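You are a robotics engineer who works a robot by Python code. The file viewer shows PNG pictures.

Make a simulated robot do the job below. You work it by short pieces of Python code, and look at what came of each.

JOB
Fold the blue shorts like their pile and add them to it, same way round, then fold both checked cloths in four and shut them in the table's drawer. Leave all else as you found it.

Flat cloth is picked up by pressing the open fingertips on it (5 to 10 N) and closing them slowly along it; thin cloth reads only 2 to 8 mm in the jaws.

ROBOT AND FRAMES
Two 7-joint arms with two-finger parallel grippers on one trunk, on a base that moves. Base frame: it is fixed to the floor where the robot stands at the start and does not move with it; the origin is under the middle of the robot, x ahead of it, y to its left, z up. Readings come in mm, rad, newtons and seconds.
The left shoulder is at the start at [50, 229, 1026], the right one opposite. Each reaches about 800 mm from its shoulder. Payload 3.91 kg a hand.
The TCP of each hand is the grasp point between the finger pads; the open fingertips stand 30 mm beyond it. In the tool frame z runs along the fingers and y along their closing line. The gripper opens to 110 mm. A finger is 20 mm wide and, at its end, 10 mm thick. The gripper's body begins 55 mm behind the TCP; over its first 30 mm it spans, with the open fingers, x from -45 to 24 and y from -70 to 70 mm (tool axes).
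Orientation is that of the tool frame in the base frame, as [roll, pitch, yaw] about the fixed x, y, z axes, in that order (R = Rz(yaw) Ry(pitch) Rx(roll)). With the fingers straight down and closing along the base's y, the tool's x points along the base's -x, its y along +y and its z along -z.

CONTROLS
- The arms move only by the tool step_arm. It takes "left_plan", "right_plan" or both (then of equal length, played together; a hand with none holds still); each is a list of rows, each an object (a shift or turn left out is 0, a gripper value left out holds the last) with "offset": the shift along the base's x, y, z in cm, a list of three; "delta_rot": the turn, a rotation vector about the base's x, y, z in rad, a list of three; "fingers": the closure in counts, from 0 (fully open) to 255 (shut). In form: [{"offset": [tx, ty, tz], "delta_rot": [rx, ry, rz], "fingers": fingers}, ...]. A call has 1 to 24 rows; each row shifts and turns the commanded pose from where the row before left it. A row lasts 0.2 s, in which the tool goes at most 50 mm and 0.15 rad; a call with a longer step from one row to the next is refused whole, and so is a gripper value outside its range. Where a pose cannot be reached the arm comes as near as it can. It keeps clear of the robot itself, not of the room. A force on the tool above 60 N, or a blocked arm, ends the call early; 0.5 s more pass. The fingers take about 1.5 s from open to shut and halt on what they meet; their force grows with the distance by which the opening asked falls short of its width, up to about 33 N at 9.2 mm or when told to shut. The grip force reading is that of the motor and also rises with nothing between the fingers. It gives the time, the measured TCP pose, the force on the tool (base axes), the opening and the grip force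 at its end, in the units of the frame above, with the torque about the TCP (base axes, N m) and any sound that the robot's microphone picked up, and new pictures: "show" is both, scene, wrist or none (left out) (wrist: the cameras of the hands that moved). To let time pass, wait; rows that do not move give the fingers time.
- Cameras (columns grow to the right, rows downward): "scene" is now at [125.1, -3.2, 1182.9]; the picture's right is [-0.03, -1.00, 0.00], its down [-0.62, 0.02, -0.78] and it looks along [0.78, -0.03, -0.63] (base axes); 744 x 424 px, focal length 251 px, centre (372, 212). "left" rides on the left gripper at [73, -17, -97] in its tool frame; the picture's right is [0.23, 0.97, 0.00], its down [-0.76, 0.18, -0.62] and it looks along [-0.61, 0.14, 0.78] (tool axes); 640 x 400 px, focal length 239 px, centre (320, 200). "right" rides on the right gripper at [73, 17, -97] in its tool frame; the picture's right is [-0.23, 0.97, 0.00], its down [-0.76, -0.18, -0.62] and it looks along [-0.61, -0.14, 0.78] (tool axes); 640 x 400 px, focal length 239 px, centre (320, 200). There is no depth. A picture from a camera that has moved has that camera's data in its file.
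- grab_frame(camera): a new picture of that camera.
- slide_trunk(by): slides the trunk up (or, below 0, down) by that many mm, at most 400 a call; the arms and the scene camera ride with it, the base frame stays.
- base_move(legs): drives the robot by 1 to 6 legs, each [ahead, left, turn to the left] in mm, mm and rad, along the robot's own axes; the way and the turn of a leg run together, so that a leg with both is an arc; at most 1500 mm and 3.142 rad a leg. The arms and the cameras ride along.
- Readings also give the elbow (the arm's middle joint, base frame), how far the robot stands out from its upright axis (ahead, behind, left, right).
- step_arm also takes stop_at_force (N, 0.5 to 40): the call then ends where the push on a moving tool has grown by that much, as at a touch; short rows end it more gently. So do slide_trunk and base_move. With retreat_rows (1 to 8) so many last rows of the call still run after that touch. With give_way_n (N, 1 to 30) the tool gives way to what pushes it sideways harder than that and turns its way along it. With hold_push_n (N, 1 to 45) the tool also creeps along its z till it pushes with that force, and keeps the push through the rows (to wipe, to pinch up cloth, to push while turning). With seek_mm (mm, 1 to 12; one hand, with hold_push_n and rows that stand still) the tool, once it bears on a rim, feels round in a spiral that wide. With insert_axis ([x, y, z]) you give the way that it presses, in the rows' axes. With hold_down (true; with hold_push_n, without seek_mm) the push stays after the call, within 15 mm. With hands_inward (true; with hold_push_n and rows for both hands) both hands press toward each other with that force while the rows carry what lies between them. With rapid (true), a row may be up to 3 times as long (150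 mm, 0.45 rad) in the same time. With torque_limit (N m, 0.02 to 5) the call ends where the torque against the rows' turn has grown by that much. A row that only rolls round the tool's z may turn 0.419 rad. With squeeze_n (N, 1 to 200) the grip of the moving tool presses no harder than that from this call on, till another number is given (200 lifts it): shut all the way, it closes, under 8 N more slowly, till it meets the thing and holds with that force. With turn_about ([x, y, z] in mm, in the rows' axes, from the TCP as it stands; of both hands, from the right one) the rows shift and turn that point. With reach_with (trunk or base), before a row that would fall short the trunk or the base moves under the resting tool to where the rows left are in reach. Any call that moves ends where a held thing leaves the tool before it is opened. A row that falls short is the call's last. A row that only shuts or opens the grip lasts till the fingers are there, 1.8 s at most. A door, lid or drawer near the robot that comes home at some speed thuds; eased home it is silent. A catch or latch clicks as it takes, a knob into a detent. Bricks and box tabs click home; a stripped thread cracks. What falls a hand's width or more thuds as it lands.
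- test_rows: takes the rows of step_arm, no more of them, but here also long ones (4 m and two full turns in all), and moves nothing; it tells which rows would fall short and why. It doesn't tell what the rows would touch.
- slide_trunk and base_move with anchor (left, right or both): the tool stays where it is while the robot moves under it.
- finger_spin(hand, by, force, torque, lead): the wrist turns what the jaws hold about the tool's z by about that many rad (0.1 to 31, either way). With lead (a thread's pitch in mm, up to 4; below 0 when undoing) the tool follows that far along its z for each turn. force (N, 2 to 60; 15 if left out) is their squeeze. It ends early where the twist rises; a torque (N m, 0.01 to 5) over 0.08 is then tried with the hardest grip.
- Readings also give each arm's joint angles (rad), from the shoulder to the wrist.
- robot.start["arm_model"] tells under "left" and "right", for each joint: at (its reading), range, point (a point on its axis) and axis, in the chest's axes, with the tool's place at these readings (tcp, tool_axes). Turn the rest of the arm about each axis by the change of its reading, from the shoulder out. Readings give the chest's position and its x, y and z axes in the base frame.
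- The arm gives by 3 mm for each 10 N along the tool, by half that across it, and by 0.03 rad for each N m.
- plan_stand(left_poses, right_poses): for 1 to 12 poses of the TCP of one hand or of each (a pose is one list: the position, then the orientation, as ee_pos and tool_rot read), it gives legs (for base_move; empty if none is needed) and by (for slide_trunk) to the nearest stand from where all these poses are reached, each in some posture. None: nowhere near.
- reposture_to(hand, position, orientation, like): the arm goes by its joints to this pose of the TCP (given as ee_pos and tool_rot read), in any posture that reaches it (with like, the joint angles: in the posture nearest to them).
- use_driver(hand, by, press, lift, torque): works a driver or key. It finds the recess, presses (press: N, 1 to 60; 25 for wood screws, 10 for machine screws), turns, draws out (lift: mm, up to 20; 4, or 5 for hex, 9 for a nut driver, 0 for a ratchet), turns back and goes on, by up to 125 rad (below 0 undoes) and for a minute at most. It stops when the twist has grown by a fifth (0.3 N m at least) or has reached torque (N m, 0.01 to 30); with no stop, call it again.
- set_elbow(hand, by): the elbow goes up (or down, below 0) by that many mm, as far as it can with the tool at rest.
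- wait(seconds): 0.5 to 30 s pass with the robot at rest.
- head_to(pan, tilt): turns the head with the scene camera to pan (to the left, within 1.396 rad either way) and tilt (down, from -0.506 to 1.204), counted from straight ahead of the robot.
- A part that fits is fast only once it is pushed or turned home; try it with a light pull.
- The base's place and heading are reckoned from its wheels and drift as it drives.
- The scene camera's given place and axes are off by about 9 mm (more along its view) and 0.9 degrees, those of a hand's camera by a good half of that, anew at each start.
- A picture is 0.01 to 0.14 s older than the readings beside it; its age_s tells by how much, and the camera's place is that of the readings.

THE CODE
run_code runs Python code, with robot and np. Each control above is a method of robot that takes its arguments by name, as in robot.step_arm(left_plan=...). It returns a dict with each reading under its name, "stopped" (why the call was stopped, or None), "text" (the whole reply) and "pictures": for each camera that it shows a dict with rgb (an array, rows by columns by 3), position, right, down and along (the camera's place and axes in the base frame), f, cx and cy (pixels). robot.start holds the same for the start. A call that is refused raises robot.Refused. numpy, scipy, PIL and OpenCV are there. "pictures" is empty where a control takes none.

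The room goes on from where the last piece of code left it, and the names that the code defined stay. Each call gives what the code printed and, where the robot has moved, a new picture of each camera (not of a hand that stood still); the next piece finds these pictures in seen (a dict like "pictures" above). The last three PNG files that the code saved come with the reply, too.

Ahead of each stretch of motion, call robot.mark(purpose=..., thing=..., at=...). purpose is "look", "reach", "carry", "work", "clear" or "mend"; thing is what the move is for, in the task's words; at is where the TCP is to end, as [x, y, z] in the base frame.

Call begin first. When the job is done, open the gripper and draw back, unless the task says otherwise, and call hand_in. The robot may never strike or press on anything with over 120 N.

Request:
begin()

```text
The code runs in /workdir/runs/start0.
t: 0.0
left_ee_pos: [510.0, 182.6, 918.4]
left_tool_rot: [3.136, 0.0, -3.14]
left_contact_force: [0.0, 0.0, 0.0]
left_ft_torque: [0.0, 0.0, 0.0]
left_width: 109.9
left_grip_force: 0.1
left_joint angles: [1.728, 0.644, -1.541, 1.52, -1.454, 1.703, -2.255]
left_elbow: [307.0, 398.9, 1066.9]
right_ee_pos: [347.4, -222.5, 952.8]
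right_tool_rot: [3.136, -0.007, -3.139]
right_contact_force: [0.0, 0.0, 0.0]
right_ft_torque: [0.0, 0.0, 0.0]
right_width: 109.9
right_grip_force: 0.0
right_joint angles: [1.984, 1.04, -1.62, 2.168, -1.213, 1.703, -1.993]
right_elbow: [209.9, -486.1, 1096.0]
trunk travel left (down, up): [-246.0, 257.0]
robot x, y, heading: [1.0, -1.2, 0.001]
stands out: [560.0, 300.0, 460.0, 540.0]
chest position: [0.1, 0.0, 1026.3]
chest axes: [[1.0, 0.0, 0.0], [0.0, 1.0, 0.0], [0.0, 0.0, 1.0]]
head pan, tilt: [-0.033, 0.675]
at 0 s; pictures: scene, right, left
```

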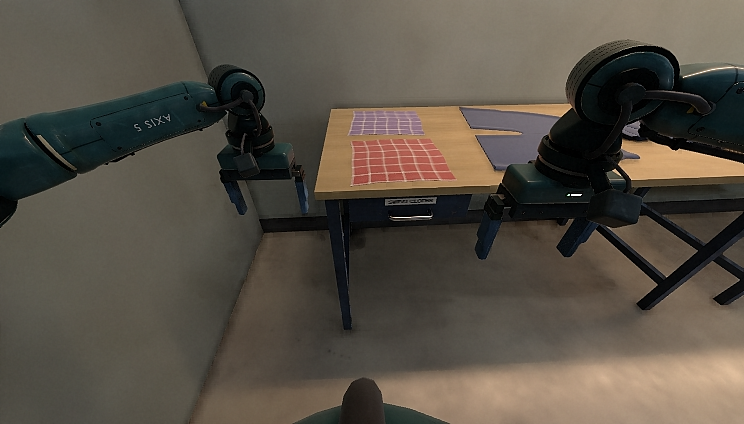

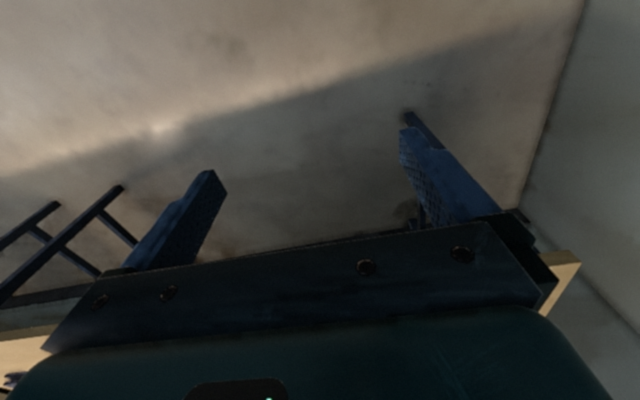

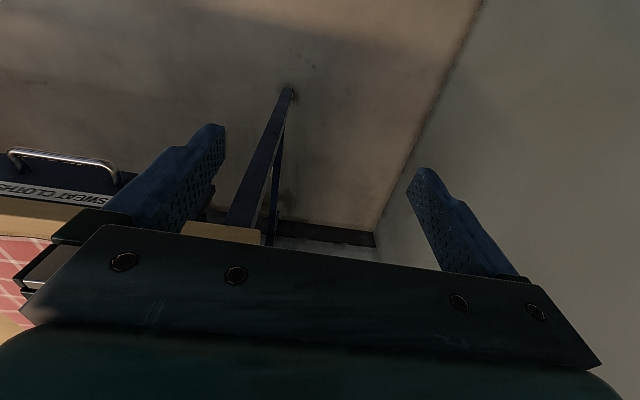

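```python
import numpy as np, cv2
from PIL import Image
print(robot.start.keys())
print(robot.start['arm_model'])
p=robot.start['pictures']['scene']
print({k:v for k,v in p.items() if k!='rgb'})
im=Image.fromarray(p['rgb']); im.crop((300,80,744,260)).resize((1776,720),Image.LANCZOS).save('a.png')
print([m for m in dir(robot) if not m.startswith('_')])
```

```text
dict_keys(['stopped', 'text', 't', 'left_ee_pos', 'left_tool_rot', 'left_contact_force', 'left_ft_torque', 'left_width', 'left_grip_force', 'left_joint angles', 'left_elbow', 'right_ee_pos', 'right_tool_rot', 'right_contact_force', 'right_ft_torque', 'right_width', 'right_grip_force', 'right_joint angles', 'right_elbow', 'trunk travel left (down, up)', 'robot x, y, heading', 'stands out', 'chest position', 'chest axes', 'head pan, tilt', 'pictures', 'arm_model'])
{'left': {'at': [1.72735, 0.64438, -1.54113, 1.52018, -1.45351, 1.70414, -2.25514], 'range': [[-1.15192, 2.96706], [-0.40143, 2.56563], [-2.56563, 2.56563], [0.03491, 2.51327], [-2.86234, 2.86234], [-2.00713, 2.00713], [-3.00197, 3.00197]], 'point': [[50.0, 164.6, 0.0], [50.0, 229.0, 0.0], [123.4, 284.9, 11.6], [306.6, 399.2, 41.1], [382.0, 338.4, 55.8], [510.1, 181.7, 82.2], [510.0, 182.0, 27.2]], 'axis': [[0.0, -1.0, 0.0], [-0.1559, 0.0, 0.9878], [-0.7897, -0.6007, -0.1246], [0.1734, -0.0238, -0.9846], [-0.6277, 0.7677, -0.1291], [0.774, 0.6332, 0.0021], [0.0008, -0.0044, 1.0]], 'slides': [False, False, False, False, False, False, False], 'tcp': [509.9, 182.6, -107.8], 'tool_axes': [[-1.0, -0.0014, 0.0008], [-0.0014, 1.0, 0.0044], [-0.0008, 0.0044, -1.0]]}, 'right': {'at': [1.98479, 1.03934, -1.61949, 2.16822, -1.213, 1.70414, -1.99404], 'range': [[-1.15192, 2.96706], [-0.40143, 2.56563], [-2.56563, 2.56563], [0.03491, 2.51327], [-2.86234, 2.86234],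 [-2.00713, 2.00713], [-3.00197, 3.00197]], 'point': [[50.0, -164.6, 0.0], [50.0, -229.0, 0.0], [93.1, -309.2, 19.0], [210.0, -486.1, 69.2], [265.8, -407.9, 89.0], [348.8, -223.6, 116.5], [348.4, -223.3, 61.5]], 'axis': [[0.0, -1.0, 0.0], [0.4023, 0.0, -0.9155], [0.464, -0.8621, 0.2039], [-0.3634, 0.0246, 0.9313], [0.4069, 0.9035, 0.1349], [-0.9123, 0.4095, 0.0092], [-0.0076, 0.0055, -1.0]], 'slides': [False, False, False, False, False, False, False], 'tcp': [347.4, -222.6, -73.5], 'tool_axes': [[-1.0, -0.0013, 0.0076], [-0.0013, 1.0, 0.0055], [-0.0076, 0.0055, -1.0]]}}
{'position': array([ 125.1,   -3.2, 1182.9]), 'right': array([-0.0338, -0.9994,  0.    ]), 'down': array([-0.6248,  0.0211, -0.7805]), 'along': array([ 0.78  , -0.0264, -0.6252]), 'f': 250.6, 'cx': 372.0, 'cy': 212.0, 'age_s': 0.051}
['Refused', 'start']
at 0 s; pictures: a.png
```

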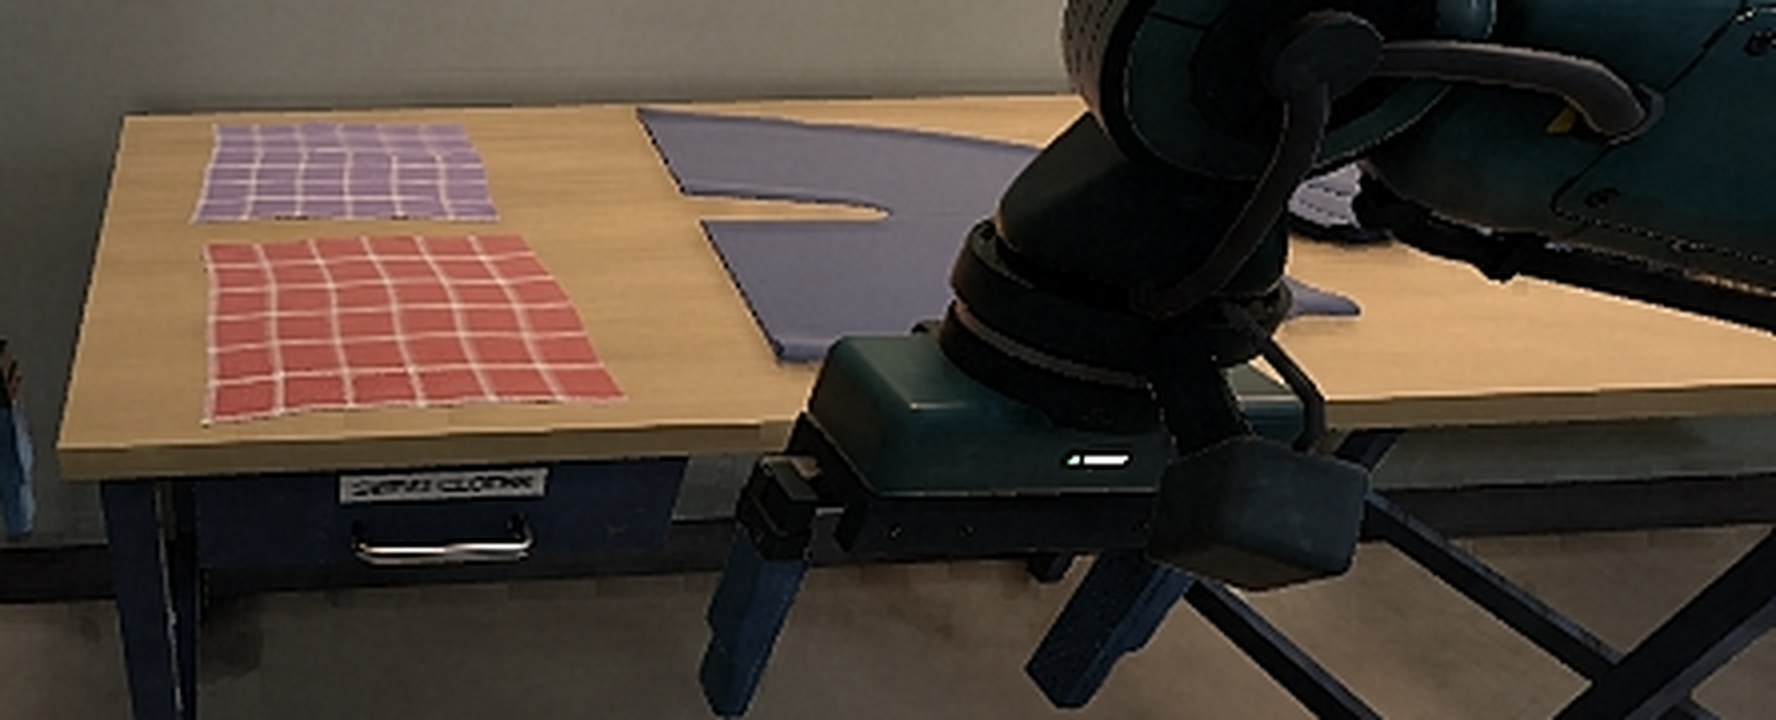

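```python
from scipy.spatial.transform import Rotation as Rot
def ray(p,u,v):
    d=np.array(p['along'])+np.array(p['right'])*(u-p['cx'])/p['f']+np.array(p['down'])*(v-p['cy'])/p['f']
    return d/np.linalg.norm(d)
def onz(p,u,v,z):
    d=ray(p,u,v); o=np.array(p['position']); return o+d*(z-o[2])/d[2]
def onx(p,u,v,x):
    d=ray(p,u,v); o=np.array(p['position']); return o+d*(x-o[0])/d[0]
def proj(p,P):
    d=np.array(P,float)-np.array(p['position']); z=d@np.array(p['along'])
    return np.array([p['cx']+p['f']*(d@np.array(p['right']))/z, p['cy']+p['f']*(d@np.array(p['down']))/z])
np.set_printoptions(precision=1,suppress=True)
P0=p
print('leg foot',onz(p,343,330,0),onz(p,352,330,0))
print('wall corner',onz(p,263,233,0),'wall base',onz(p,450,224,0),onz(p,700,212,0), 'left wall',onz(p,187,424,0))
for z in (700,750,800):
    print(z,[onz(p,*uv,z) for uv in [(314.5,192),(331,108.5),(570,104),(744,175)]])
print(onz(p,642,310,0),onz(p,720,304,0))
im.crop((300,180,400,340)).resize((600,960),Image.LANCZOS).save('a.png')
```

```text
leg foot [708.6 115.    0. ] [707.2  72.2   0. ]
wall corner [1396.6  699.2    0. ] wall base [1445.4 -603.9    0. ] [ 1517.2 -2528.1     0. ] left wall [379.4 667.8   0. ]
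700 [array([843.7, 169.4, 700. ]), array([1789.1,  201.5,  700. ]), array([ 1834.7, -1382.7,   700. ]), array([  903.5, -1436. ,   700. ])]
750 [array([769.3, 151.6, 750. ]), array([1616.8,  180.3,  750. ]), array([ 1657.7, -1239.9,   750. ]), array([  822.9, -1287.6,   750. ])]
800 [array([694.9, 133.7, 800. ]), array([1444.5,  159.1,  800. ]), array([ 1480.7, -1097.1,   800. ]), array([  742.3, -1139.3,   800. ])]
[  759.8 -1395.2     0. ] [  778.6 -1828.      0. ]
at 0 s; pictures: a.png
```

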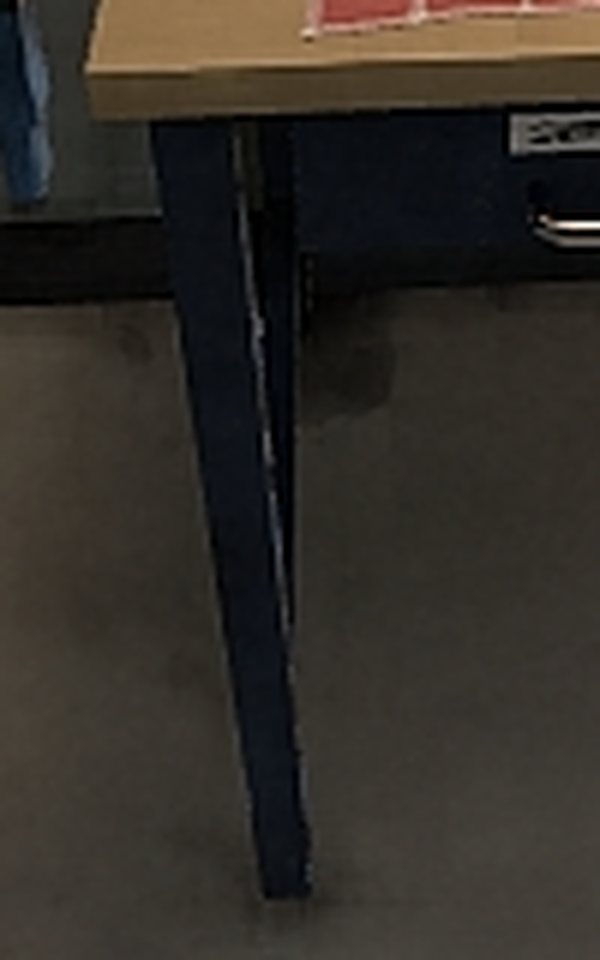

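```python
def tri(obs):
    A=np.zeros((3,3));b=np.zeros(3)
    for p,u,v in obs:
        d=ray(p,u,v);o=np.array(p['position']);M=np.eye(3)-np.outer(d,d);A+=M;b+=M@o
    X=np.linalg.solve(A,b)
    return X,[np.round(proj(p,X)-[u,v],1) for p,u,v in obs]
def crop(p,box,s,name,grid=None,gamma=1.0):
    a=p['rgb'] if isinstance(p,dict) else p
    if gamma!=1: a=(255*(a/255.)**gamma).astype(np.uint8)
    x0,y0,x1,y1=box
    c=np.array(Image.fromarray(a).crop(box).resize((int((x1-x0)*s),int((y1-y0)*s)),Image.BICUBIC))
    if grid:
        for x in range((x0//grid+1)*grid,x1,grid):
            X=int((x-x0+0.5)*s); cv2.line(c,(X,0),(X,8),(255,255,0),1); cv2.putText(c,str(x),(X-12,20),0,0.4,(255,255,0),1)
        for y in range((y0//grid+1)*grid,y1,grid):
            Y=int((y-y0+0.5)*s); cv2.line(c,(0,Y),(8,Y),(255,255,0),1); cv2.putText(c,str(y),(10,Y+4),0,0.4,(255,255,0),1)
    Image.fromarray(c).save(name)
L0=robot.start['pictures']['left']; R0=robot.start['pictures']['right']
crop(L0,(0,70,320,330),4,'a.png',20,0.6)
crop(P0,(305,170,485,240),8,'b.png',10,0.6)
crop(R0,(500,200,640,340),6,'c.png',10,0.6)
```

```text
at 0 s; pictures: a.png, b.png, c.png
```

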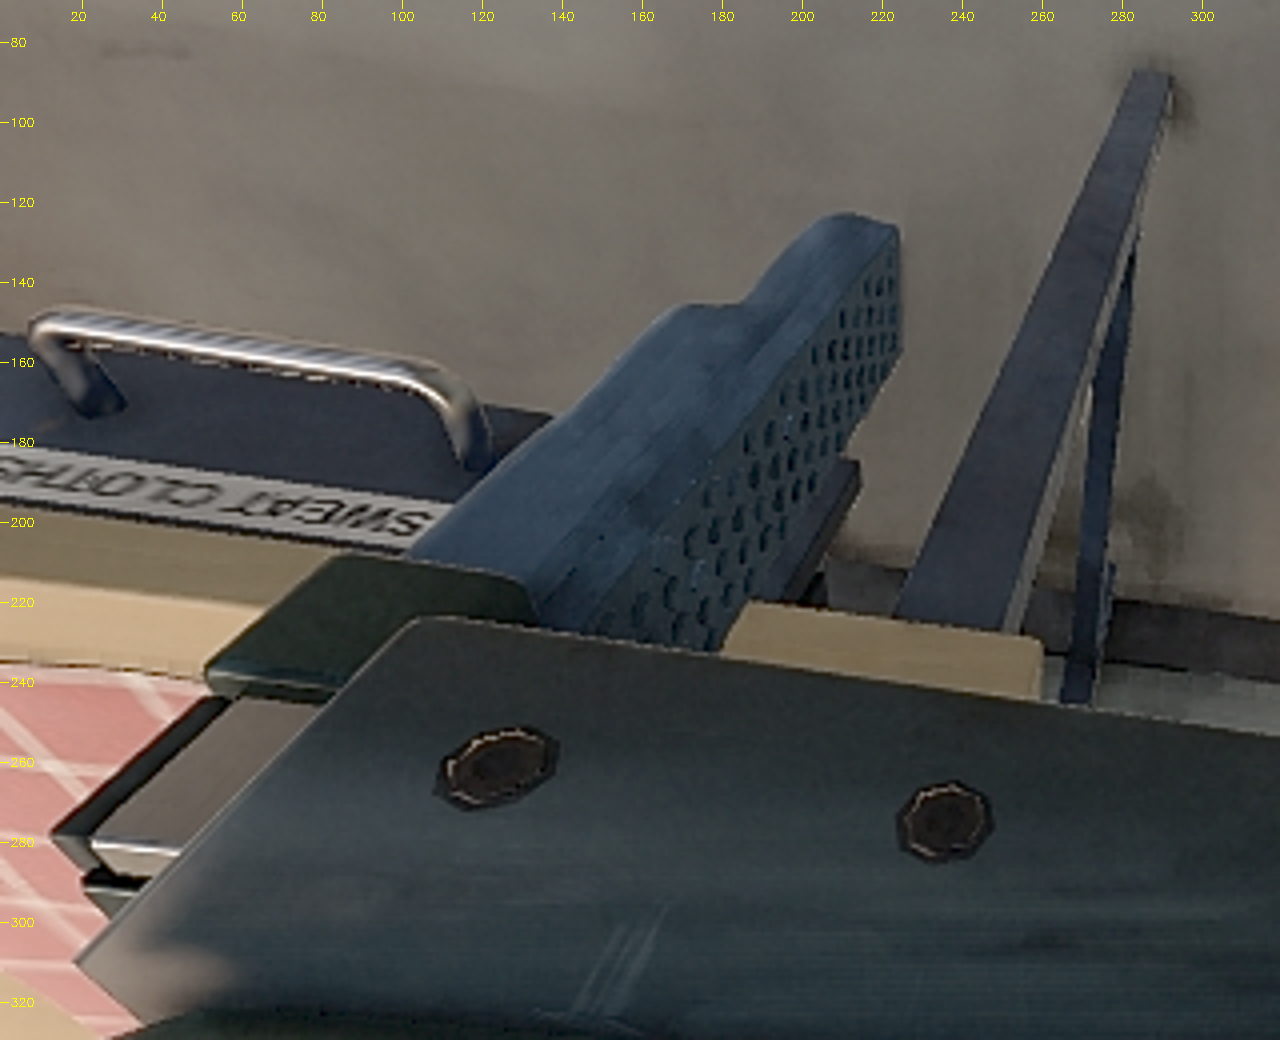

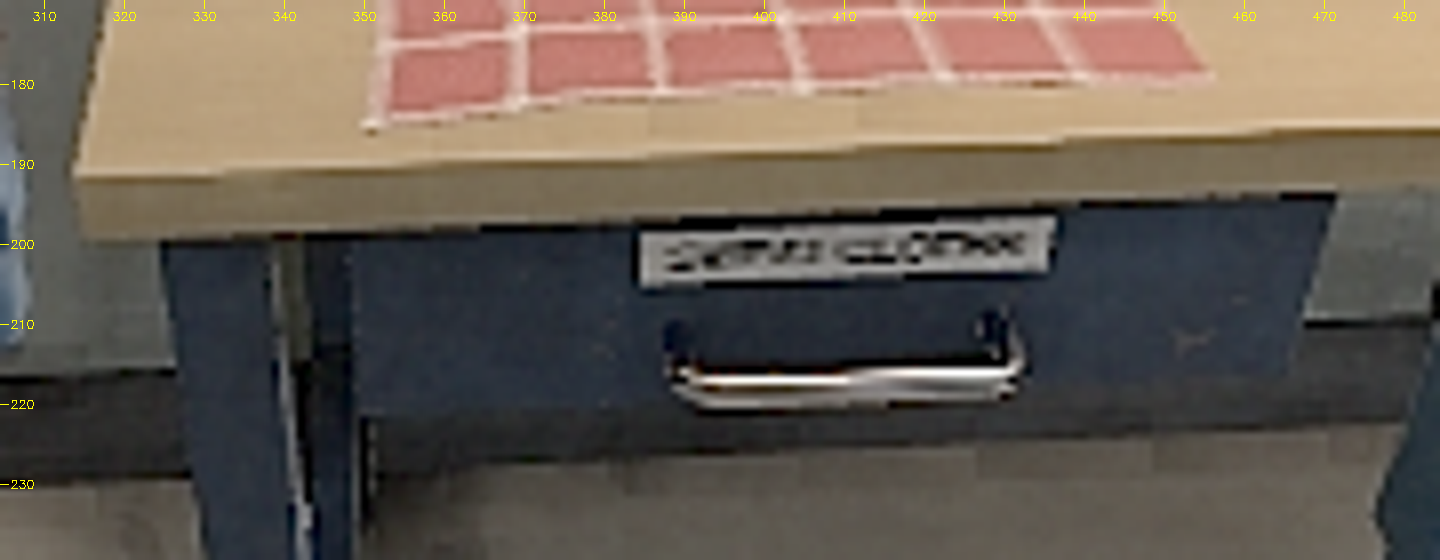

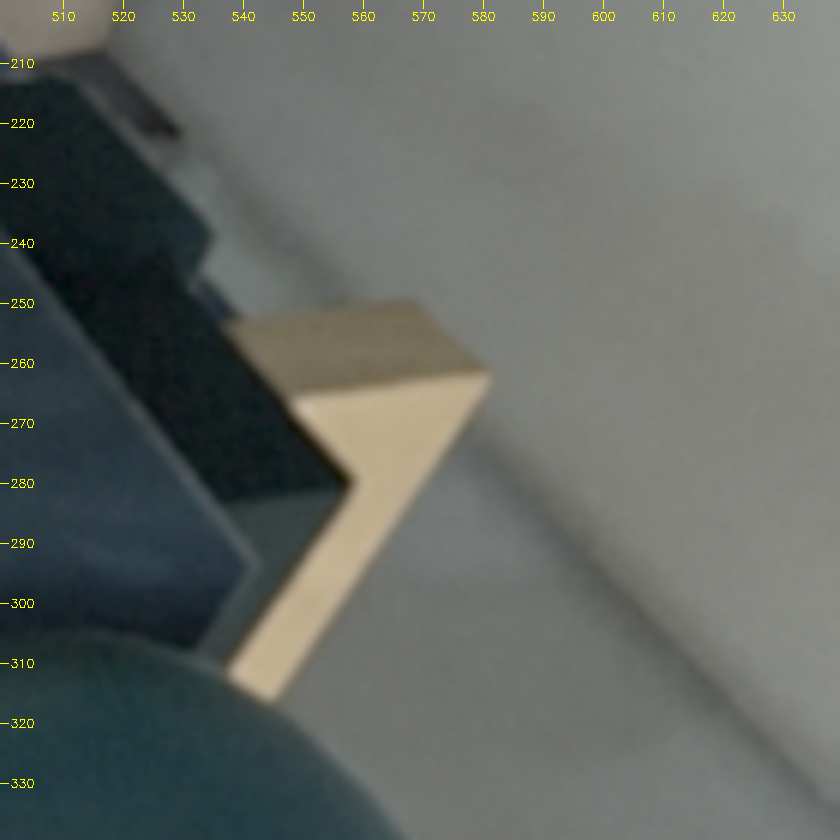

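```python
print('corner top',tri([(P0,314,191.8),(R0,581.5,262)]))
print('corner bottom',tri([(P0,315,199.7),(R0,569,249.5),(L0,260,229)]))
print('handle L base',tri([(P0,389,211),(L0,118,185)]))
print('handle R base',tri([(P0,428.5,210),(L0,25,171)]))
print('handle L bend',tri([(P0,391,218),(L0,108,165)]))
print('handle R bend',tri([(P0,431,216.5),(L0,12,151)]))
print('leg foot',tri([(P0,343.5,329.5),(L0,292,88)]))
for z in (810,820,830):
    print(z,'red',[onz(P0,*uv,z) for uv in [(351,185),(456,179),(431,139),(351,141)]])
    print(z,'shorts',[onz(P0,*uv,z) for uv in [(495,170),(475.5,135.5),(471,128),(459,107),(522,133),(640,158)]], onz(P0,635,138,z))
```

```text
corner top (array([675.9, 130.6, 811.8]), [array([-0. ,  0.5]), array([0.3, 0.9])])
corner bottom (array([684.8, 136.4, 781.6]), [array([-1.1, -0. ]), array([-0.9,  1.6]), array([-0.6, -1.9])])
handle L base (array([694.3, -72.5, 731.9]), [array([ 0.2, -0.7]), array([ 1.1, -1.3])])
handle R base (array([ 695.9, -188.3,  732.4]), [array([ 0.2, -1. ]), array([ 1.7, -1.9])])
handle L bend (array([660.3, -75.1, 733.5]), [array([ 0.2, -0.7]), array([ 1.1, -1.2])])
handle R bend (array([ 665.3, -188.9,  732.7]), [array([ 0.3, -1. ]), array([ 1.7, -1.7])])
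leg foot (array([691.4, 112.6,  34.7]), [array([-0.7,  0.5]), array([-0.9,  0.4])])
810 red [array([711. ,  34.8, 810. ]), array([ 732.5, -263.1,  810. ]), array([1019.3, -254.2,  810. ]), array([1010.9,   44.2,  810. ])]
810 shorts [array([ 779.9, -395.8,  810. ]), array([1047.2, -432.6,  810. ]), array([1126.2, -442.5,  810. ]), array([1413.3, -481.2,  810. ]), array([1066.1, -624. ,  810. ]), array([ 841.9, -900.5,  810. ])] [ 1002.8 -1024.9   810. ]
820 red [array([695.3,  33.7, 820. ]), array([ 716.2, -256.2,  820. ]), array([ 995.4, -247.5,  820. ]), array([987.2,  42.9, 820. ])]
820 shorts [array([ 762.3, -385.2,  820. ]), array([1022.4, -421.1,  820. ]), array([1099.4, -430.7,  820. ]), array([1378.7, -468.4,  820. ]), array([1040.8, -607.4,  820. ]), array([ 822.7, -876.5,  820. ])] [ 979.2 -997.5  820. ]
830 red [array([679.6,  32.7, 830. ]), array([ 699.9, -249.2,  830. ]), array([ 971.4, -240.8,  830. ]), array([963.4,  41.7, 830. ])]
830 shorts [array([ 744.8, -374.7,  830. ]), array([ 997.7, -409.6,  830. ]), array([1072.5, -418.9,  830. ]), array([1344.2, -455.5,  830. ]), array([1015.6, -590.7,  830. ]), array([ 803.5, -852.4,  830. ])] [ 955.7 -970.1  830. ]
at 0 s; pictures: none, as the robot has not moved
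```

```python
robot.mark(purpose="look",thing="pile of shorts and the way to it",at=[347,-222,953])
r=robot.head_to(pan=-0.85,tilt=0.7)
print(r['text'])
P1=r['pictures']['scene']
crop(P1,(0,0,744,424),2,'a.png',50,0.7)
```

```text
t: 1.5
left_ee_pos: [510.0, 182.6, 918.4]
left_tool_rot: [3.138, 0.0, -3.14]
left_contact_force: [-0.1, -0.1, 0.0]
left_ft_torque: [0.01, -0.01, 0.0]
left_width: 109.9
left_grip_force: 0.0
left_joint angles: [1.728, 0.644, -1.541, 1.52, -1.454, 1.703, -2.255]
left_elbow: [307.0, 398.9, 1066.9]
right_ee_pos: [347.4, -222.5, 952.8]
right_tool_rot: [3.136, -0.007, -3.139]
right_contact_force: [0.0, 0.2, -0.1]
right_ft_torque: [-0.03, 0.0, 0.0]
right_width: 109.9
right_grip_force: 0.1
right_joint angles: [1.984, 1.04, -1.62, 2.168, -1.213, 1.703, -1.993]
right_elbow: [209.9, -486.1, 1096.0]
trunk travel left (down, up): [-246.0, 257.0]
robot x, y, heading: [1.0, -1.2, 0.001]
stands out: [560.0, 300.0, 460.0, 540.0]
chest position: [0.1, 0.0, 1026.3]
chest axes: [[1.0, 0.0, 0.0], [0.0, 1.0, 0.0], [0.0, 0.0, 1.0]]
head pan, tilt: [-0.848, 0.702]
at 2 s; pictures: scene, a.png
```

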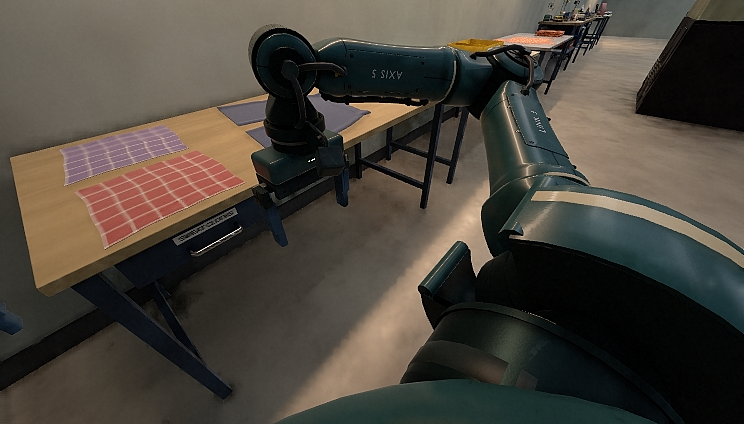

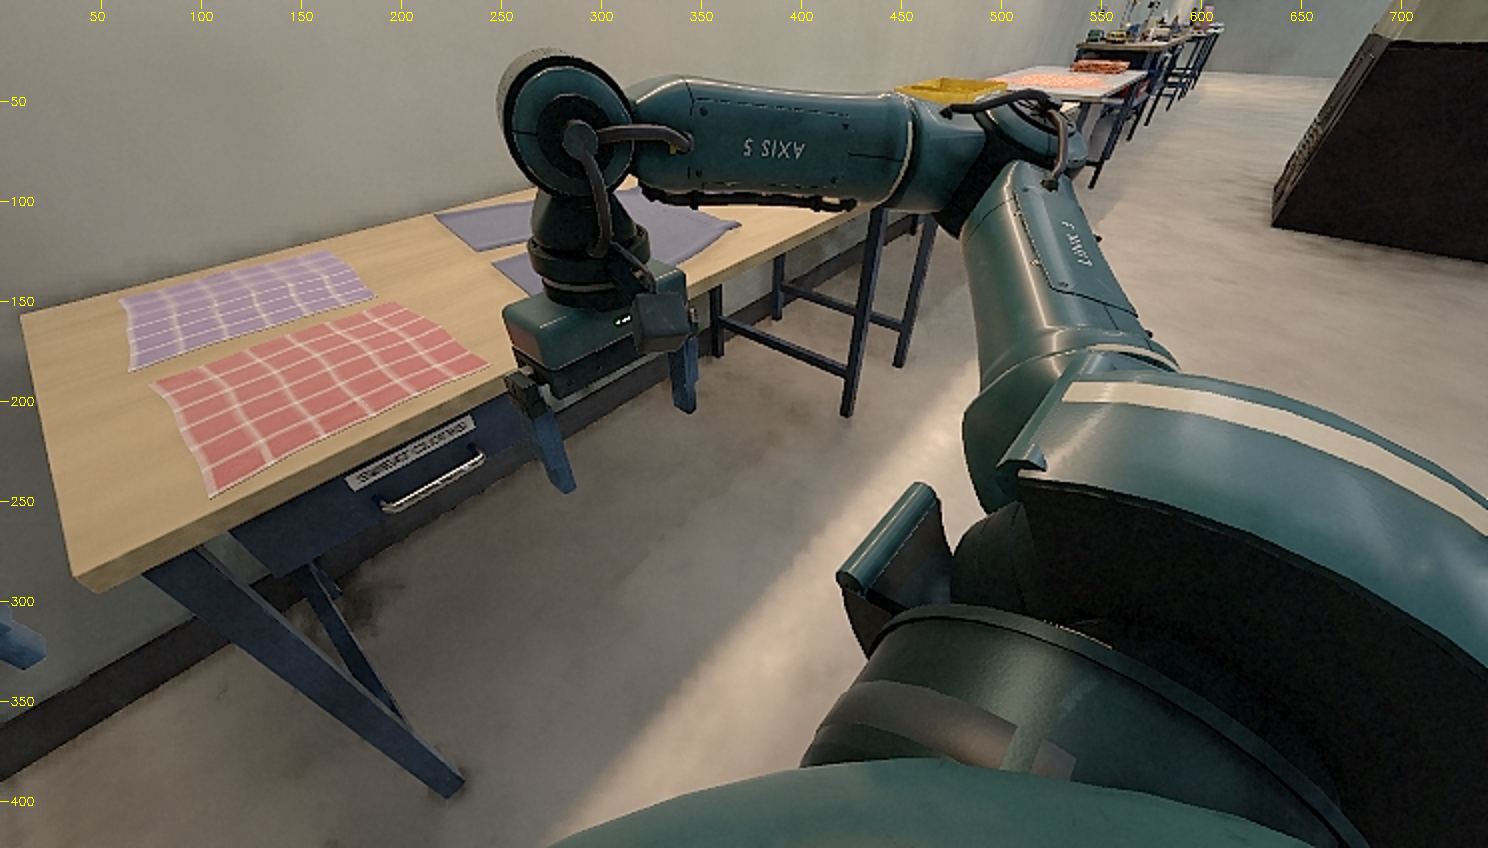

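```python
robot.mark(purpose="reach",thing="blue shorts",at=[620,-950,1190])
r=robot.slide_trunk(by=240)
r=robot.base_move(legs=[[280,-730,0]])
print(r['stopped'])
r=robot.head_to(pan=0,tilt=0.8)
print(r['text'])
P2=r['pictures']['scene']
crop(P2,(0,0,744,424),2,'a.png',50,0.7)
```

```text
None
t: 13.5
left_ee_pos: [786.0, -547.1, 1158.5]
left_tool_rot: [3.138, 0.0, 3.133]
left_contact_force: [0.0, -0.1, 0.3]
left_ft_torque: [0.01, 0.01, 0.0]
left_width: 109.9
left_grip_force: 0.1
left_joint angles: [1.735, 0.644, -1.552, 1.52, -1.447, 1.698, -2.255]
left_elbow: [585.0, -327.9, 1308.9]
right_ee_pos: [619.3, -950.3, 1192.9]
right_tool_rot: [3.136, -0.007, 3.133]
right_contact_force: [0.0, -0.3, 0.1]
right_ft_torque: [0.04, 0.0, 0.0]
right_width: 109.9
right_grip_force: 0.1
right_joint angles: [1.995, 1.038, -1.63, 2.168, -1.21, 1.7, -1.995]
right_elbow: [478.8, -1212.0, 1337.1]
trunk travel left (down, up): [-486.0, 17.0]
robot x, y, heading: [276.0, -727.4, -0.009]
stands out: [560.0, 300.0, 460.0, 540.0]
chest position: [274.2, -724.2, 1266.2]
chest axes: [[0.9999, -0.0104, 0.0], [0.0104, 0.9999, 0.0], [0.0, 0.0, 1.0]]
head pan, tilt: [0.0, 0.801]
at 13 s; pictures: scene, right, left, a.png
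```

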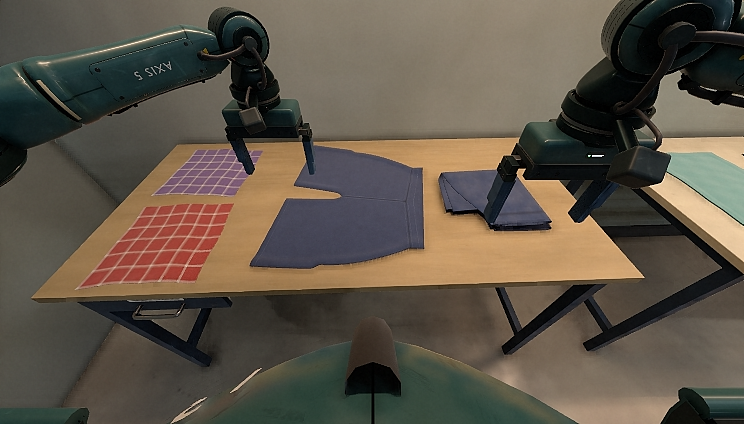

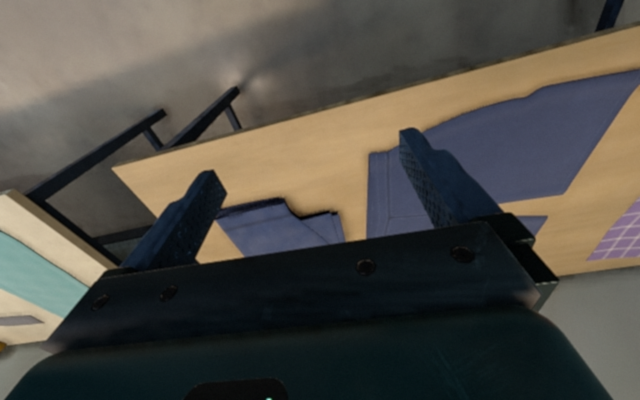

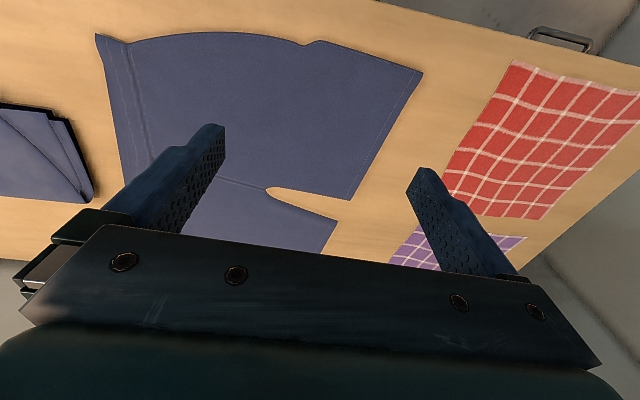

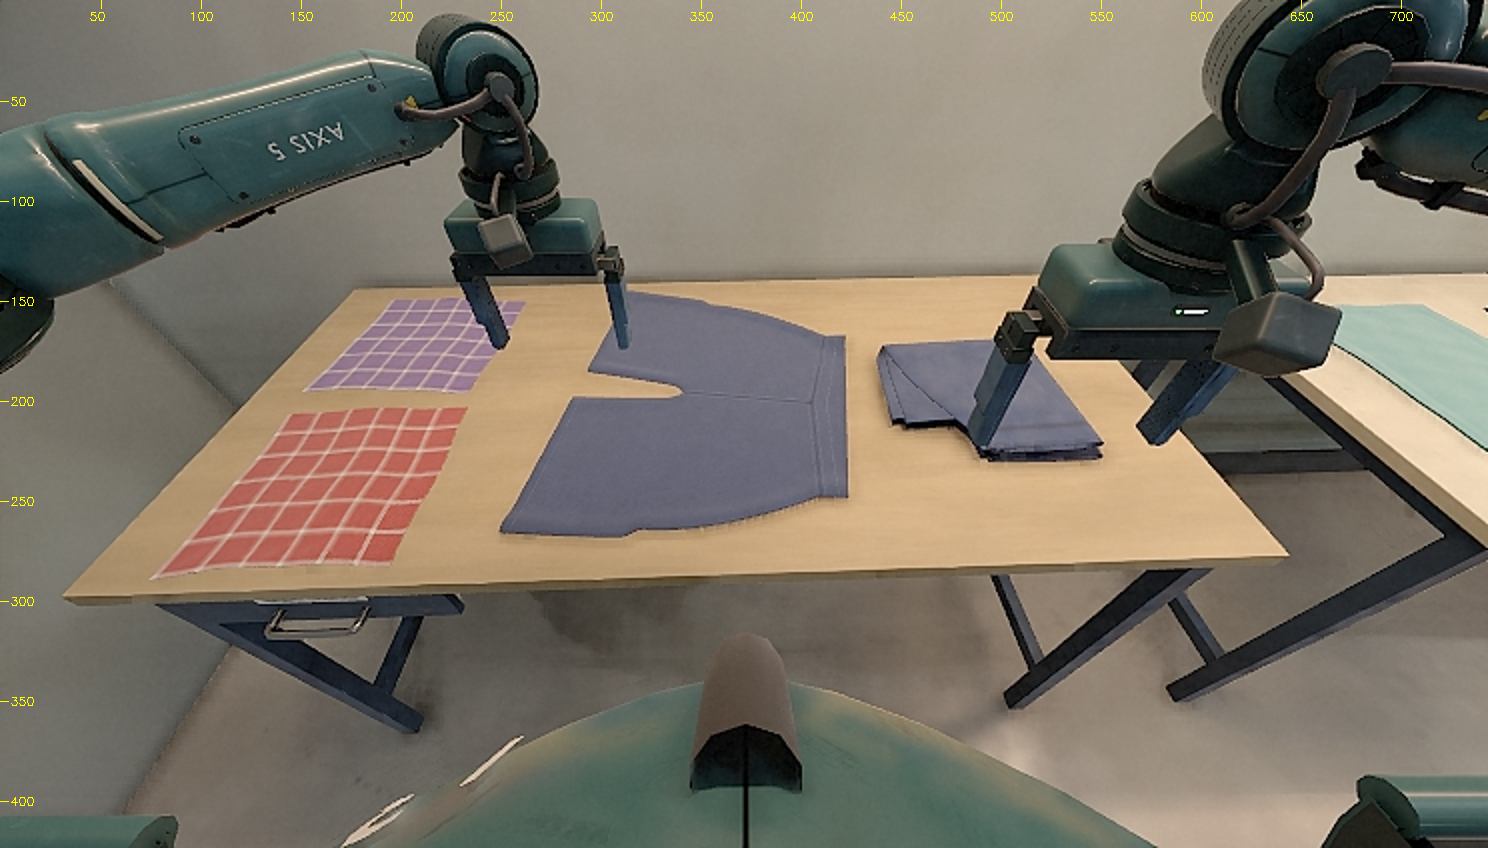

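```python
L2=seen['left'];R2=seen['right']
def avg(cam,n=6):
    ps=[robot.grab_frame(camera=cam)['pictures'][cam] for i in range(n)]
    q=dict(ps[-1]); q['rgb']=np.mean([a['rgb'].astype(float) for a in ps],0).round().astype(np.uint8); return q
P2=avg('scene');L2=avg('left');R2=avg('right')
crop(P2,(425,155,570,245),10,'a.png',10,0.6)
crop(L2,(0,80,130,220),8,'b.png',10,0.6)
crop(R2,(190,170,390,280),7,'c.png',10,0.6)
```

```text
at 13 s; pictures: a.png, b.png, c.png
```

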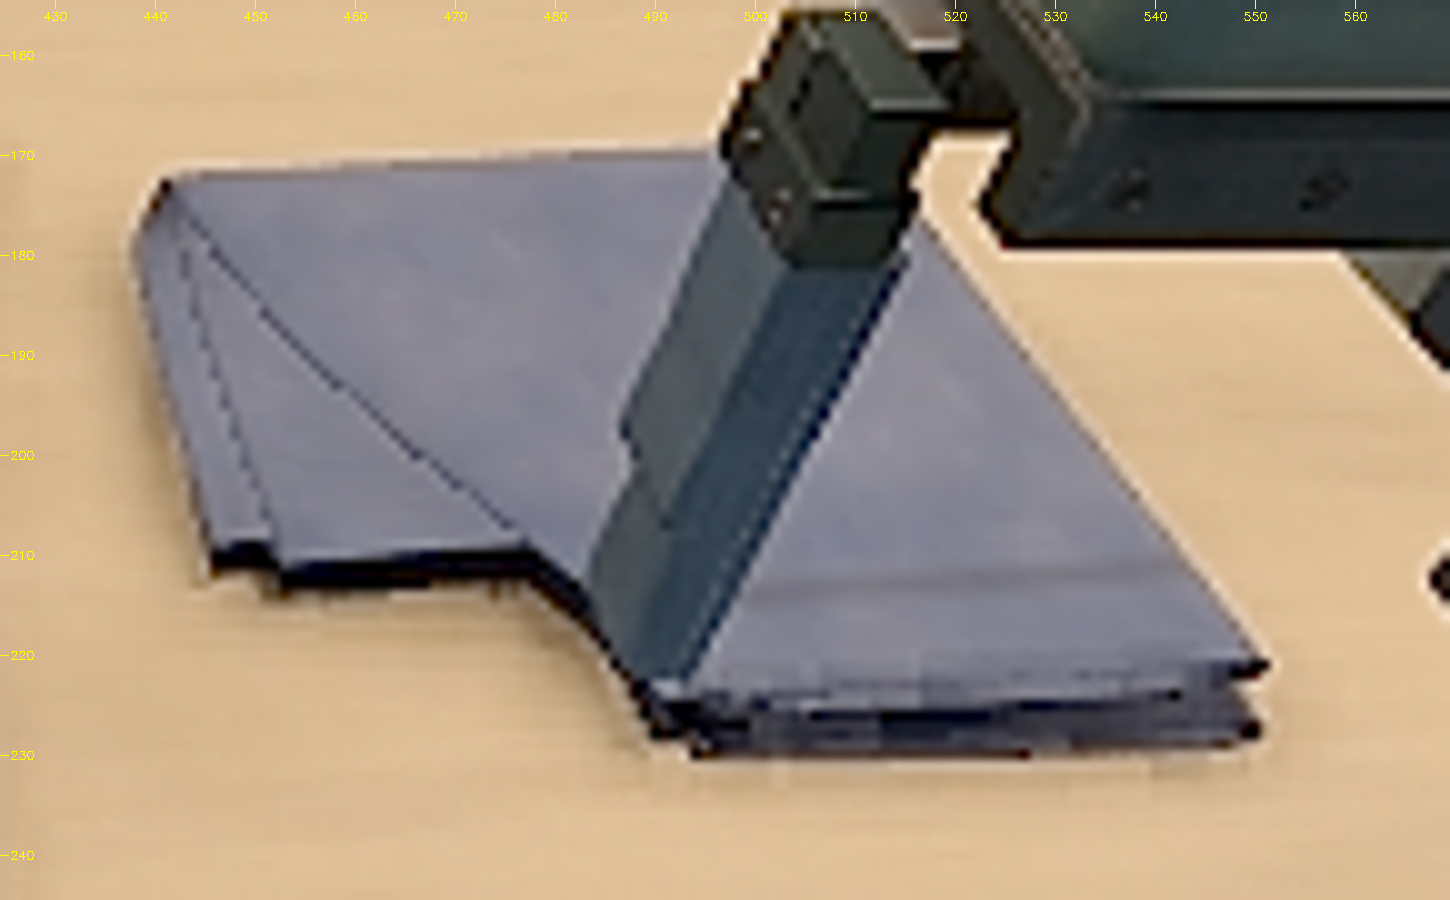

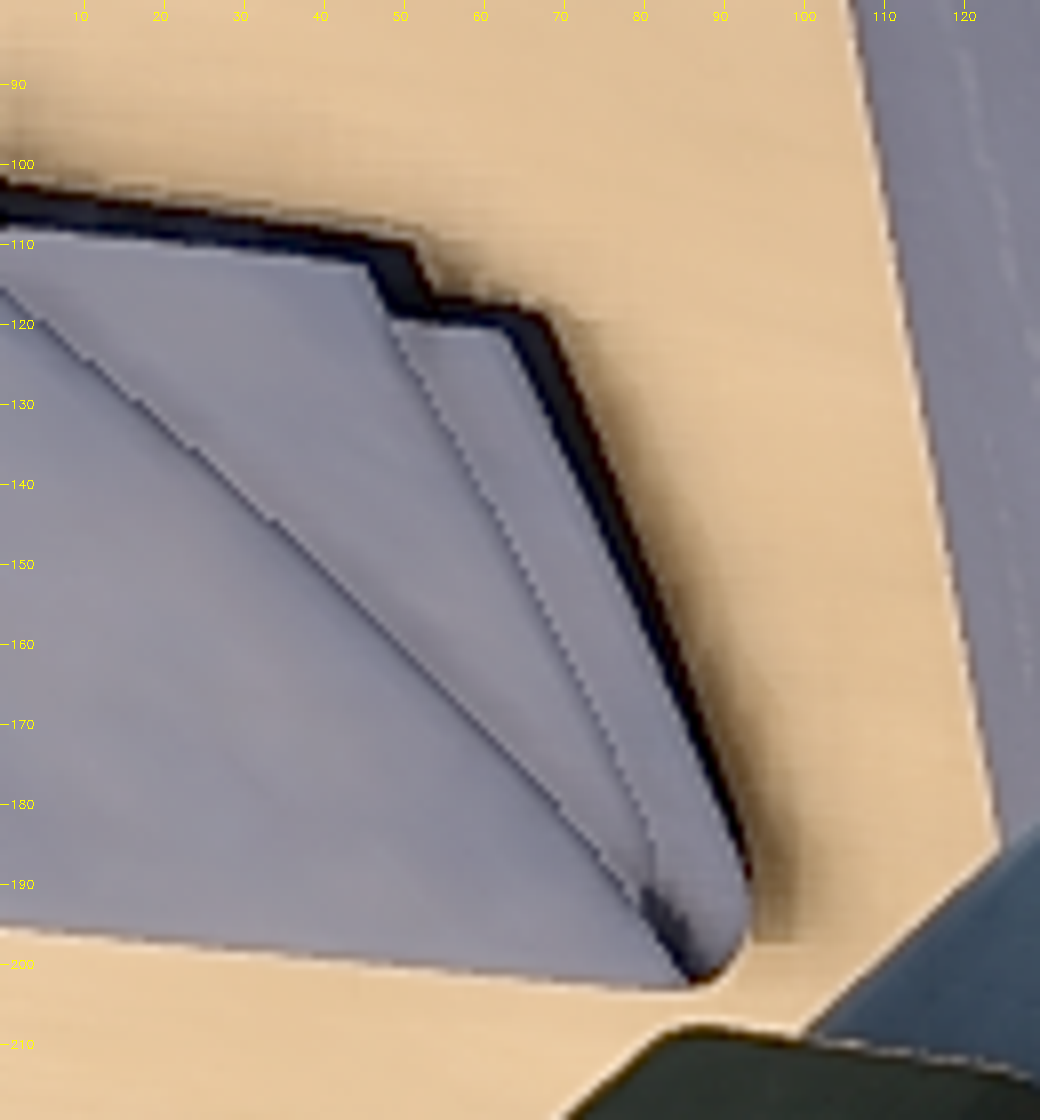

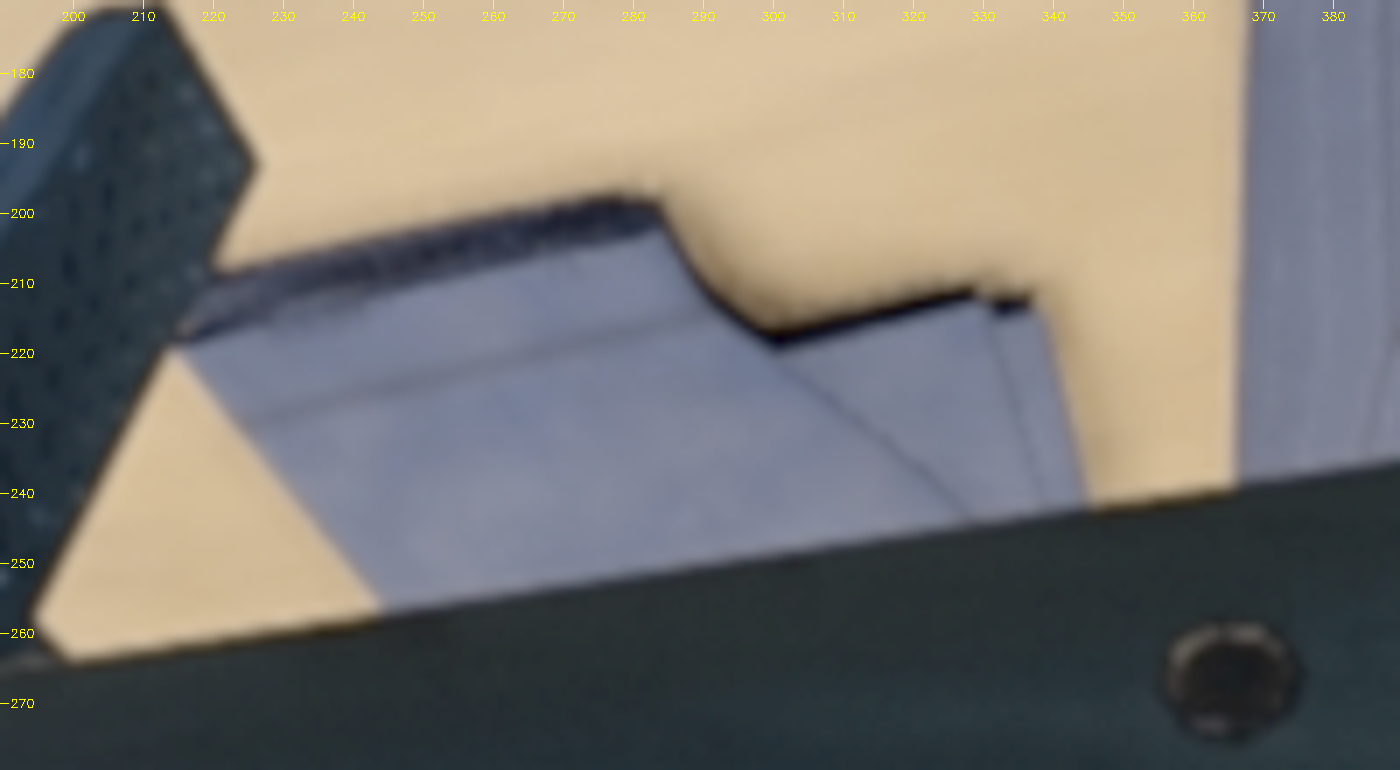

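```python
def topview(p,xr,yr,z,s=1.0,name=None,gamma=0.7,step=50,marks=()):
    # image: up = +x, right = -y
    xs=np.arange(xr[1],xr[0],-1/s); ys=np.arange(yr[1],yr[0],-1/s)
    X,Y=np.meshgrid(xs,ys,indexing='ij')
    D=np.stack([X,Y,np.full_like(X,z)],-1)-np.array(p['position'])
    Z=D@np.array(p['along']); 
    U=p['cx']+p['f']*(D@np.array(p['right']))/Z-OFF; V=p['cy']+p['f']*(D@np.array(p['down']))/Z-OFF
    U[Z<=0]=-10
    a=(255*(p['rgb']/255.)**gamma).astype(np.uint8)
    o=cv2.remap(a,U.astype(np.float32),V.astype(np.float32),cv2.INTER_CUBIC)
    if step:
        for x in range(int(np.ceil(xr[0]/step))*step,int(xr[1]),step):
            r_=int((xr[1]-x)*s); cv2.putText(o,str(x),(0,r_+4),0,0.4,(255,255,0),1)
            for y in range(int(np.ceil(yr[0]/step))*step,int(yr[1]),step):
                c_=int((yr[1]-y)*s); cv2.drawMarker(o,(c_,r_),(0,255,255),cv2.MARKER_CROSS,5,1)
        for y in range(int(np.ceil(yr[0]/step))*step,int(yr[1]),step):
            c_=int((yr[1]-y)*s); cv2.putText(o,str(y),(c_-20,12),0,0.4,(255,255,0),1)
    for m in marks:
        cv2.circle(o,(int((yr[1]-m[1])*s),int((xr[1]-m[0])*s)),4,(255,0,0),1)
    if name: Image.fromarray(o).save(name)
    return o
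OFF=0.5
print(tri([(P2,441.5,173),(L2,86.5,202.5)]))
print(tri([(P2,452.5,211.5),(L2,45.5,113),(R2,330.5,213)]))
print(tri([(P2,445.5,209),(L2,62.5,121),(R2,337.5,214)]))
print(tri([(P2,250,266),(L2,424,73)]))
print(tri([(P2,424,248.5),(L2,95,33),(R2,369,152)]))
print(tri([(P2,341.5,196),(L2,265,189)]))
print(tri([(P2,286,199),(L2,351,200),(R2,565,193)]))
topview(P2,(650,1450),(-1500,-300),812,1.3,'a.png')
topview(L2,(650,1450),(-1500,-300),812,1.3,'b.png')
topview(P2,(800,1250),(-1350,-880),830,2.5,'c.png')
```

```text
(array([1150. , -994.1,  841.6]), [array([ 0.3, -0.9]), array([ 1.1, -1.3])])
(array([ 953.2, -998.1,  829.5]), [array([2.2, 0.6]), array([ 3.2, -1.9]), array([1.9, 2.3])])
(array([ 966.6, -980.6,  824.6]), [array([2.5, 1.2]), array([ 3. , -1.3]), array([2.4, 2.7])])
(array([ 755.4, -395.6,  834.9]), [array([-3.9, -0. ]), array([-6.3, -0.3])])
(array([ 810.2, -882.5,  821.4]), [array([1.6, 1.9]), array([ 1.5, -1.7]), array([1.8, 3.6])])
(array([1068.5, -619.9,  796.1]), [array([-0.4,  0.5]), array([-0.8,  0.6])])
(array([1041.5, -420.6,  809.2]), [array([-2.5,  0.3]), array([-2.5, -1.5]), array([-0.8,  1.6])])
at 13 s; pictures: a.png, b.png, c.png
```

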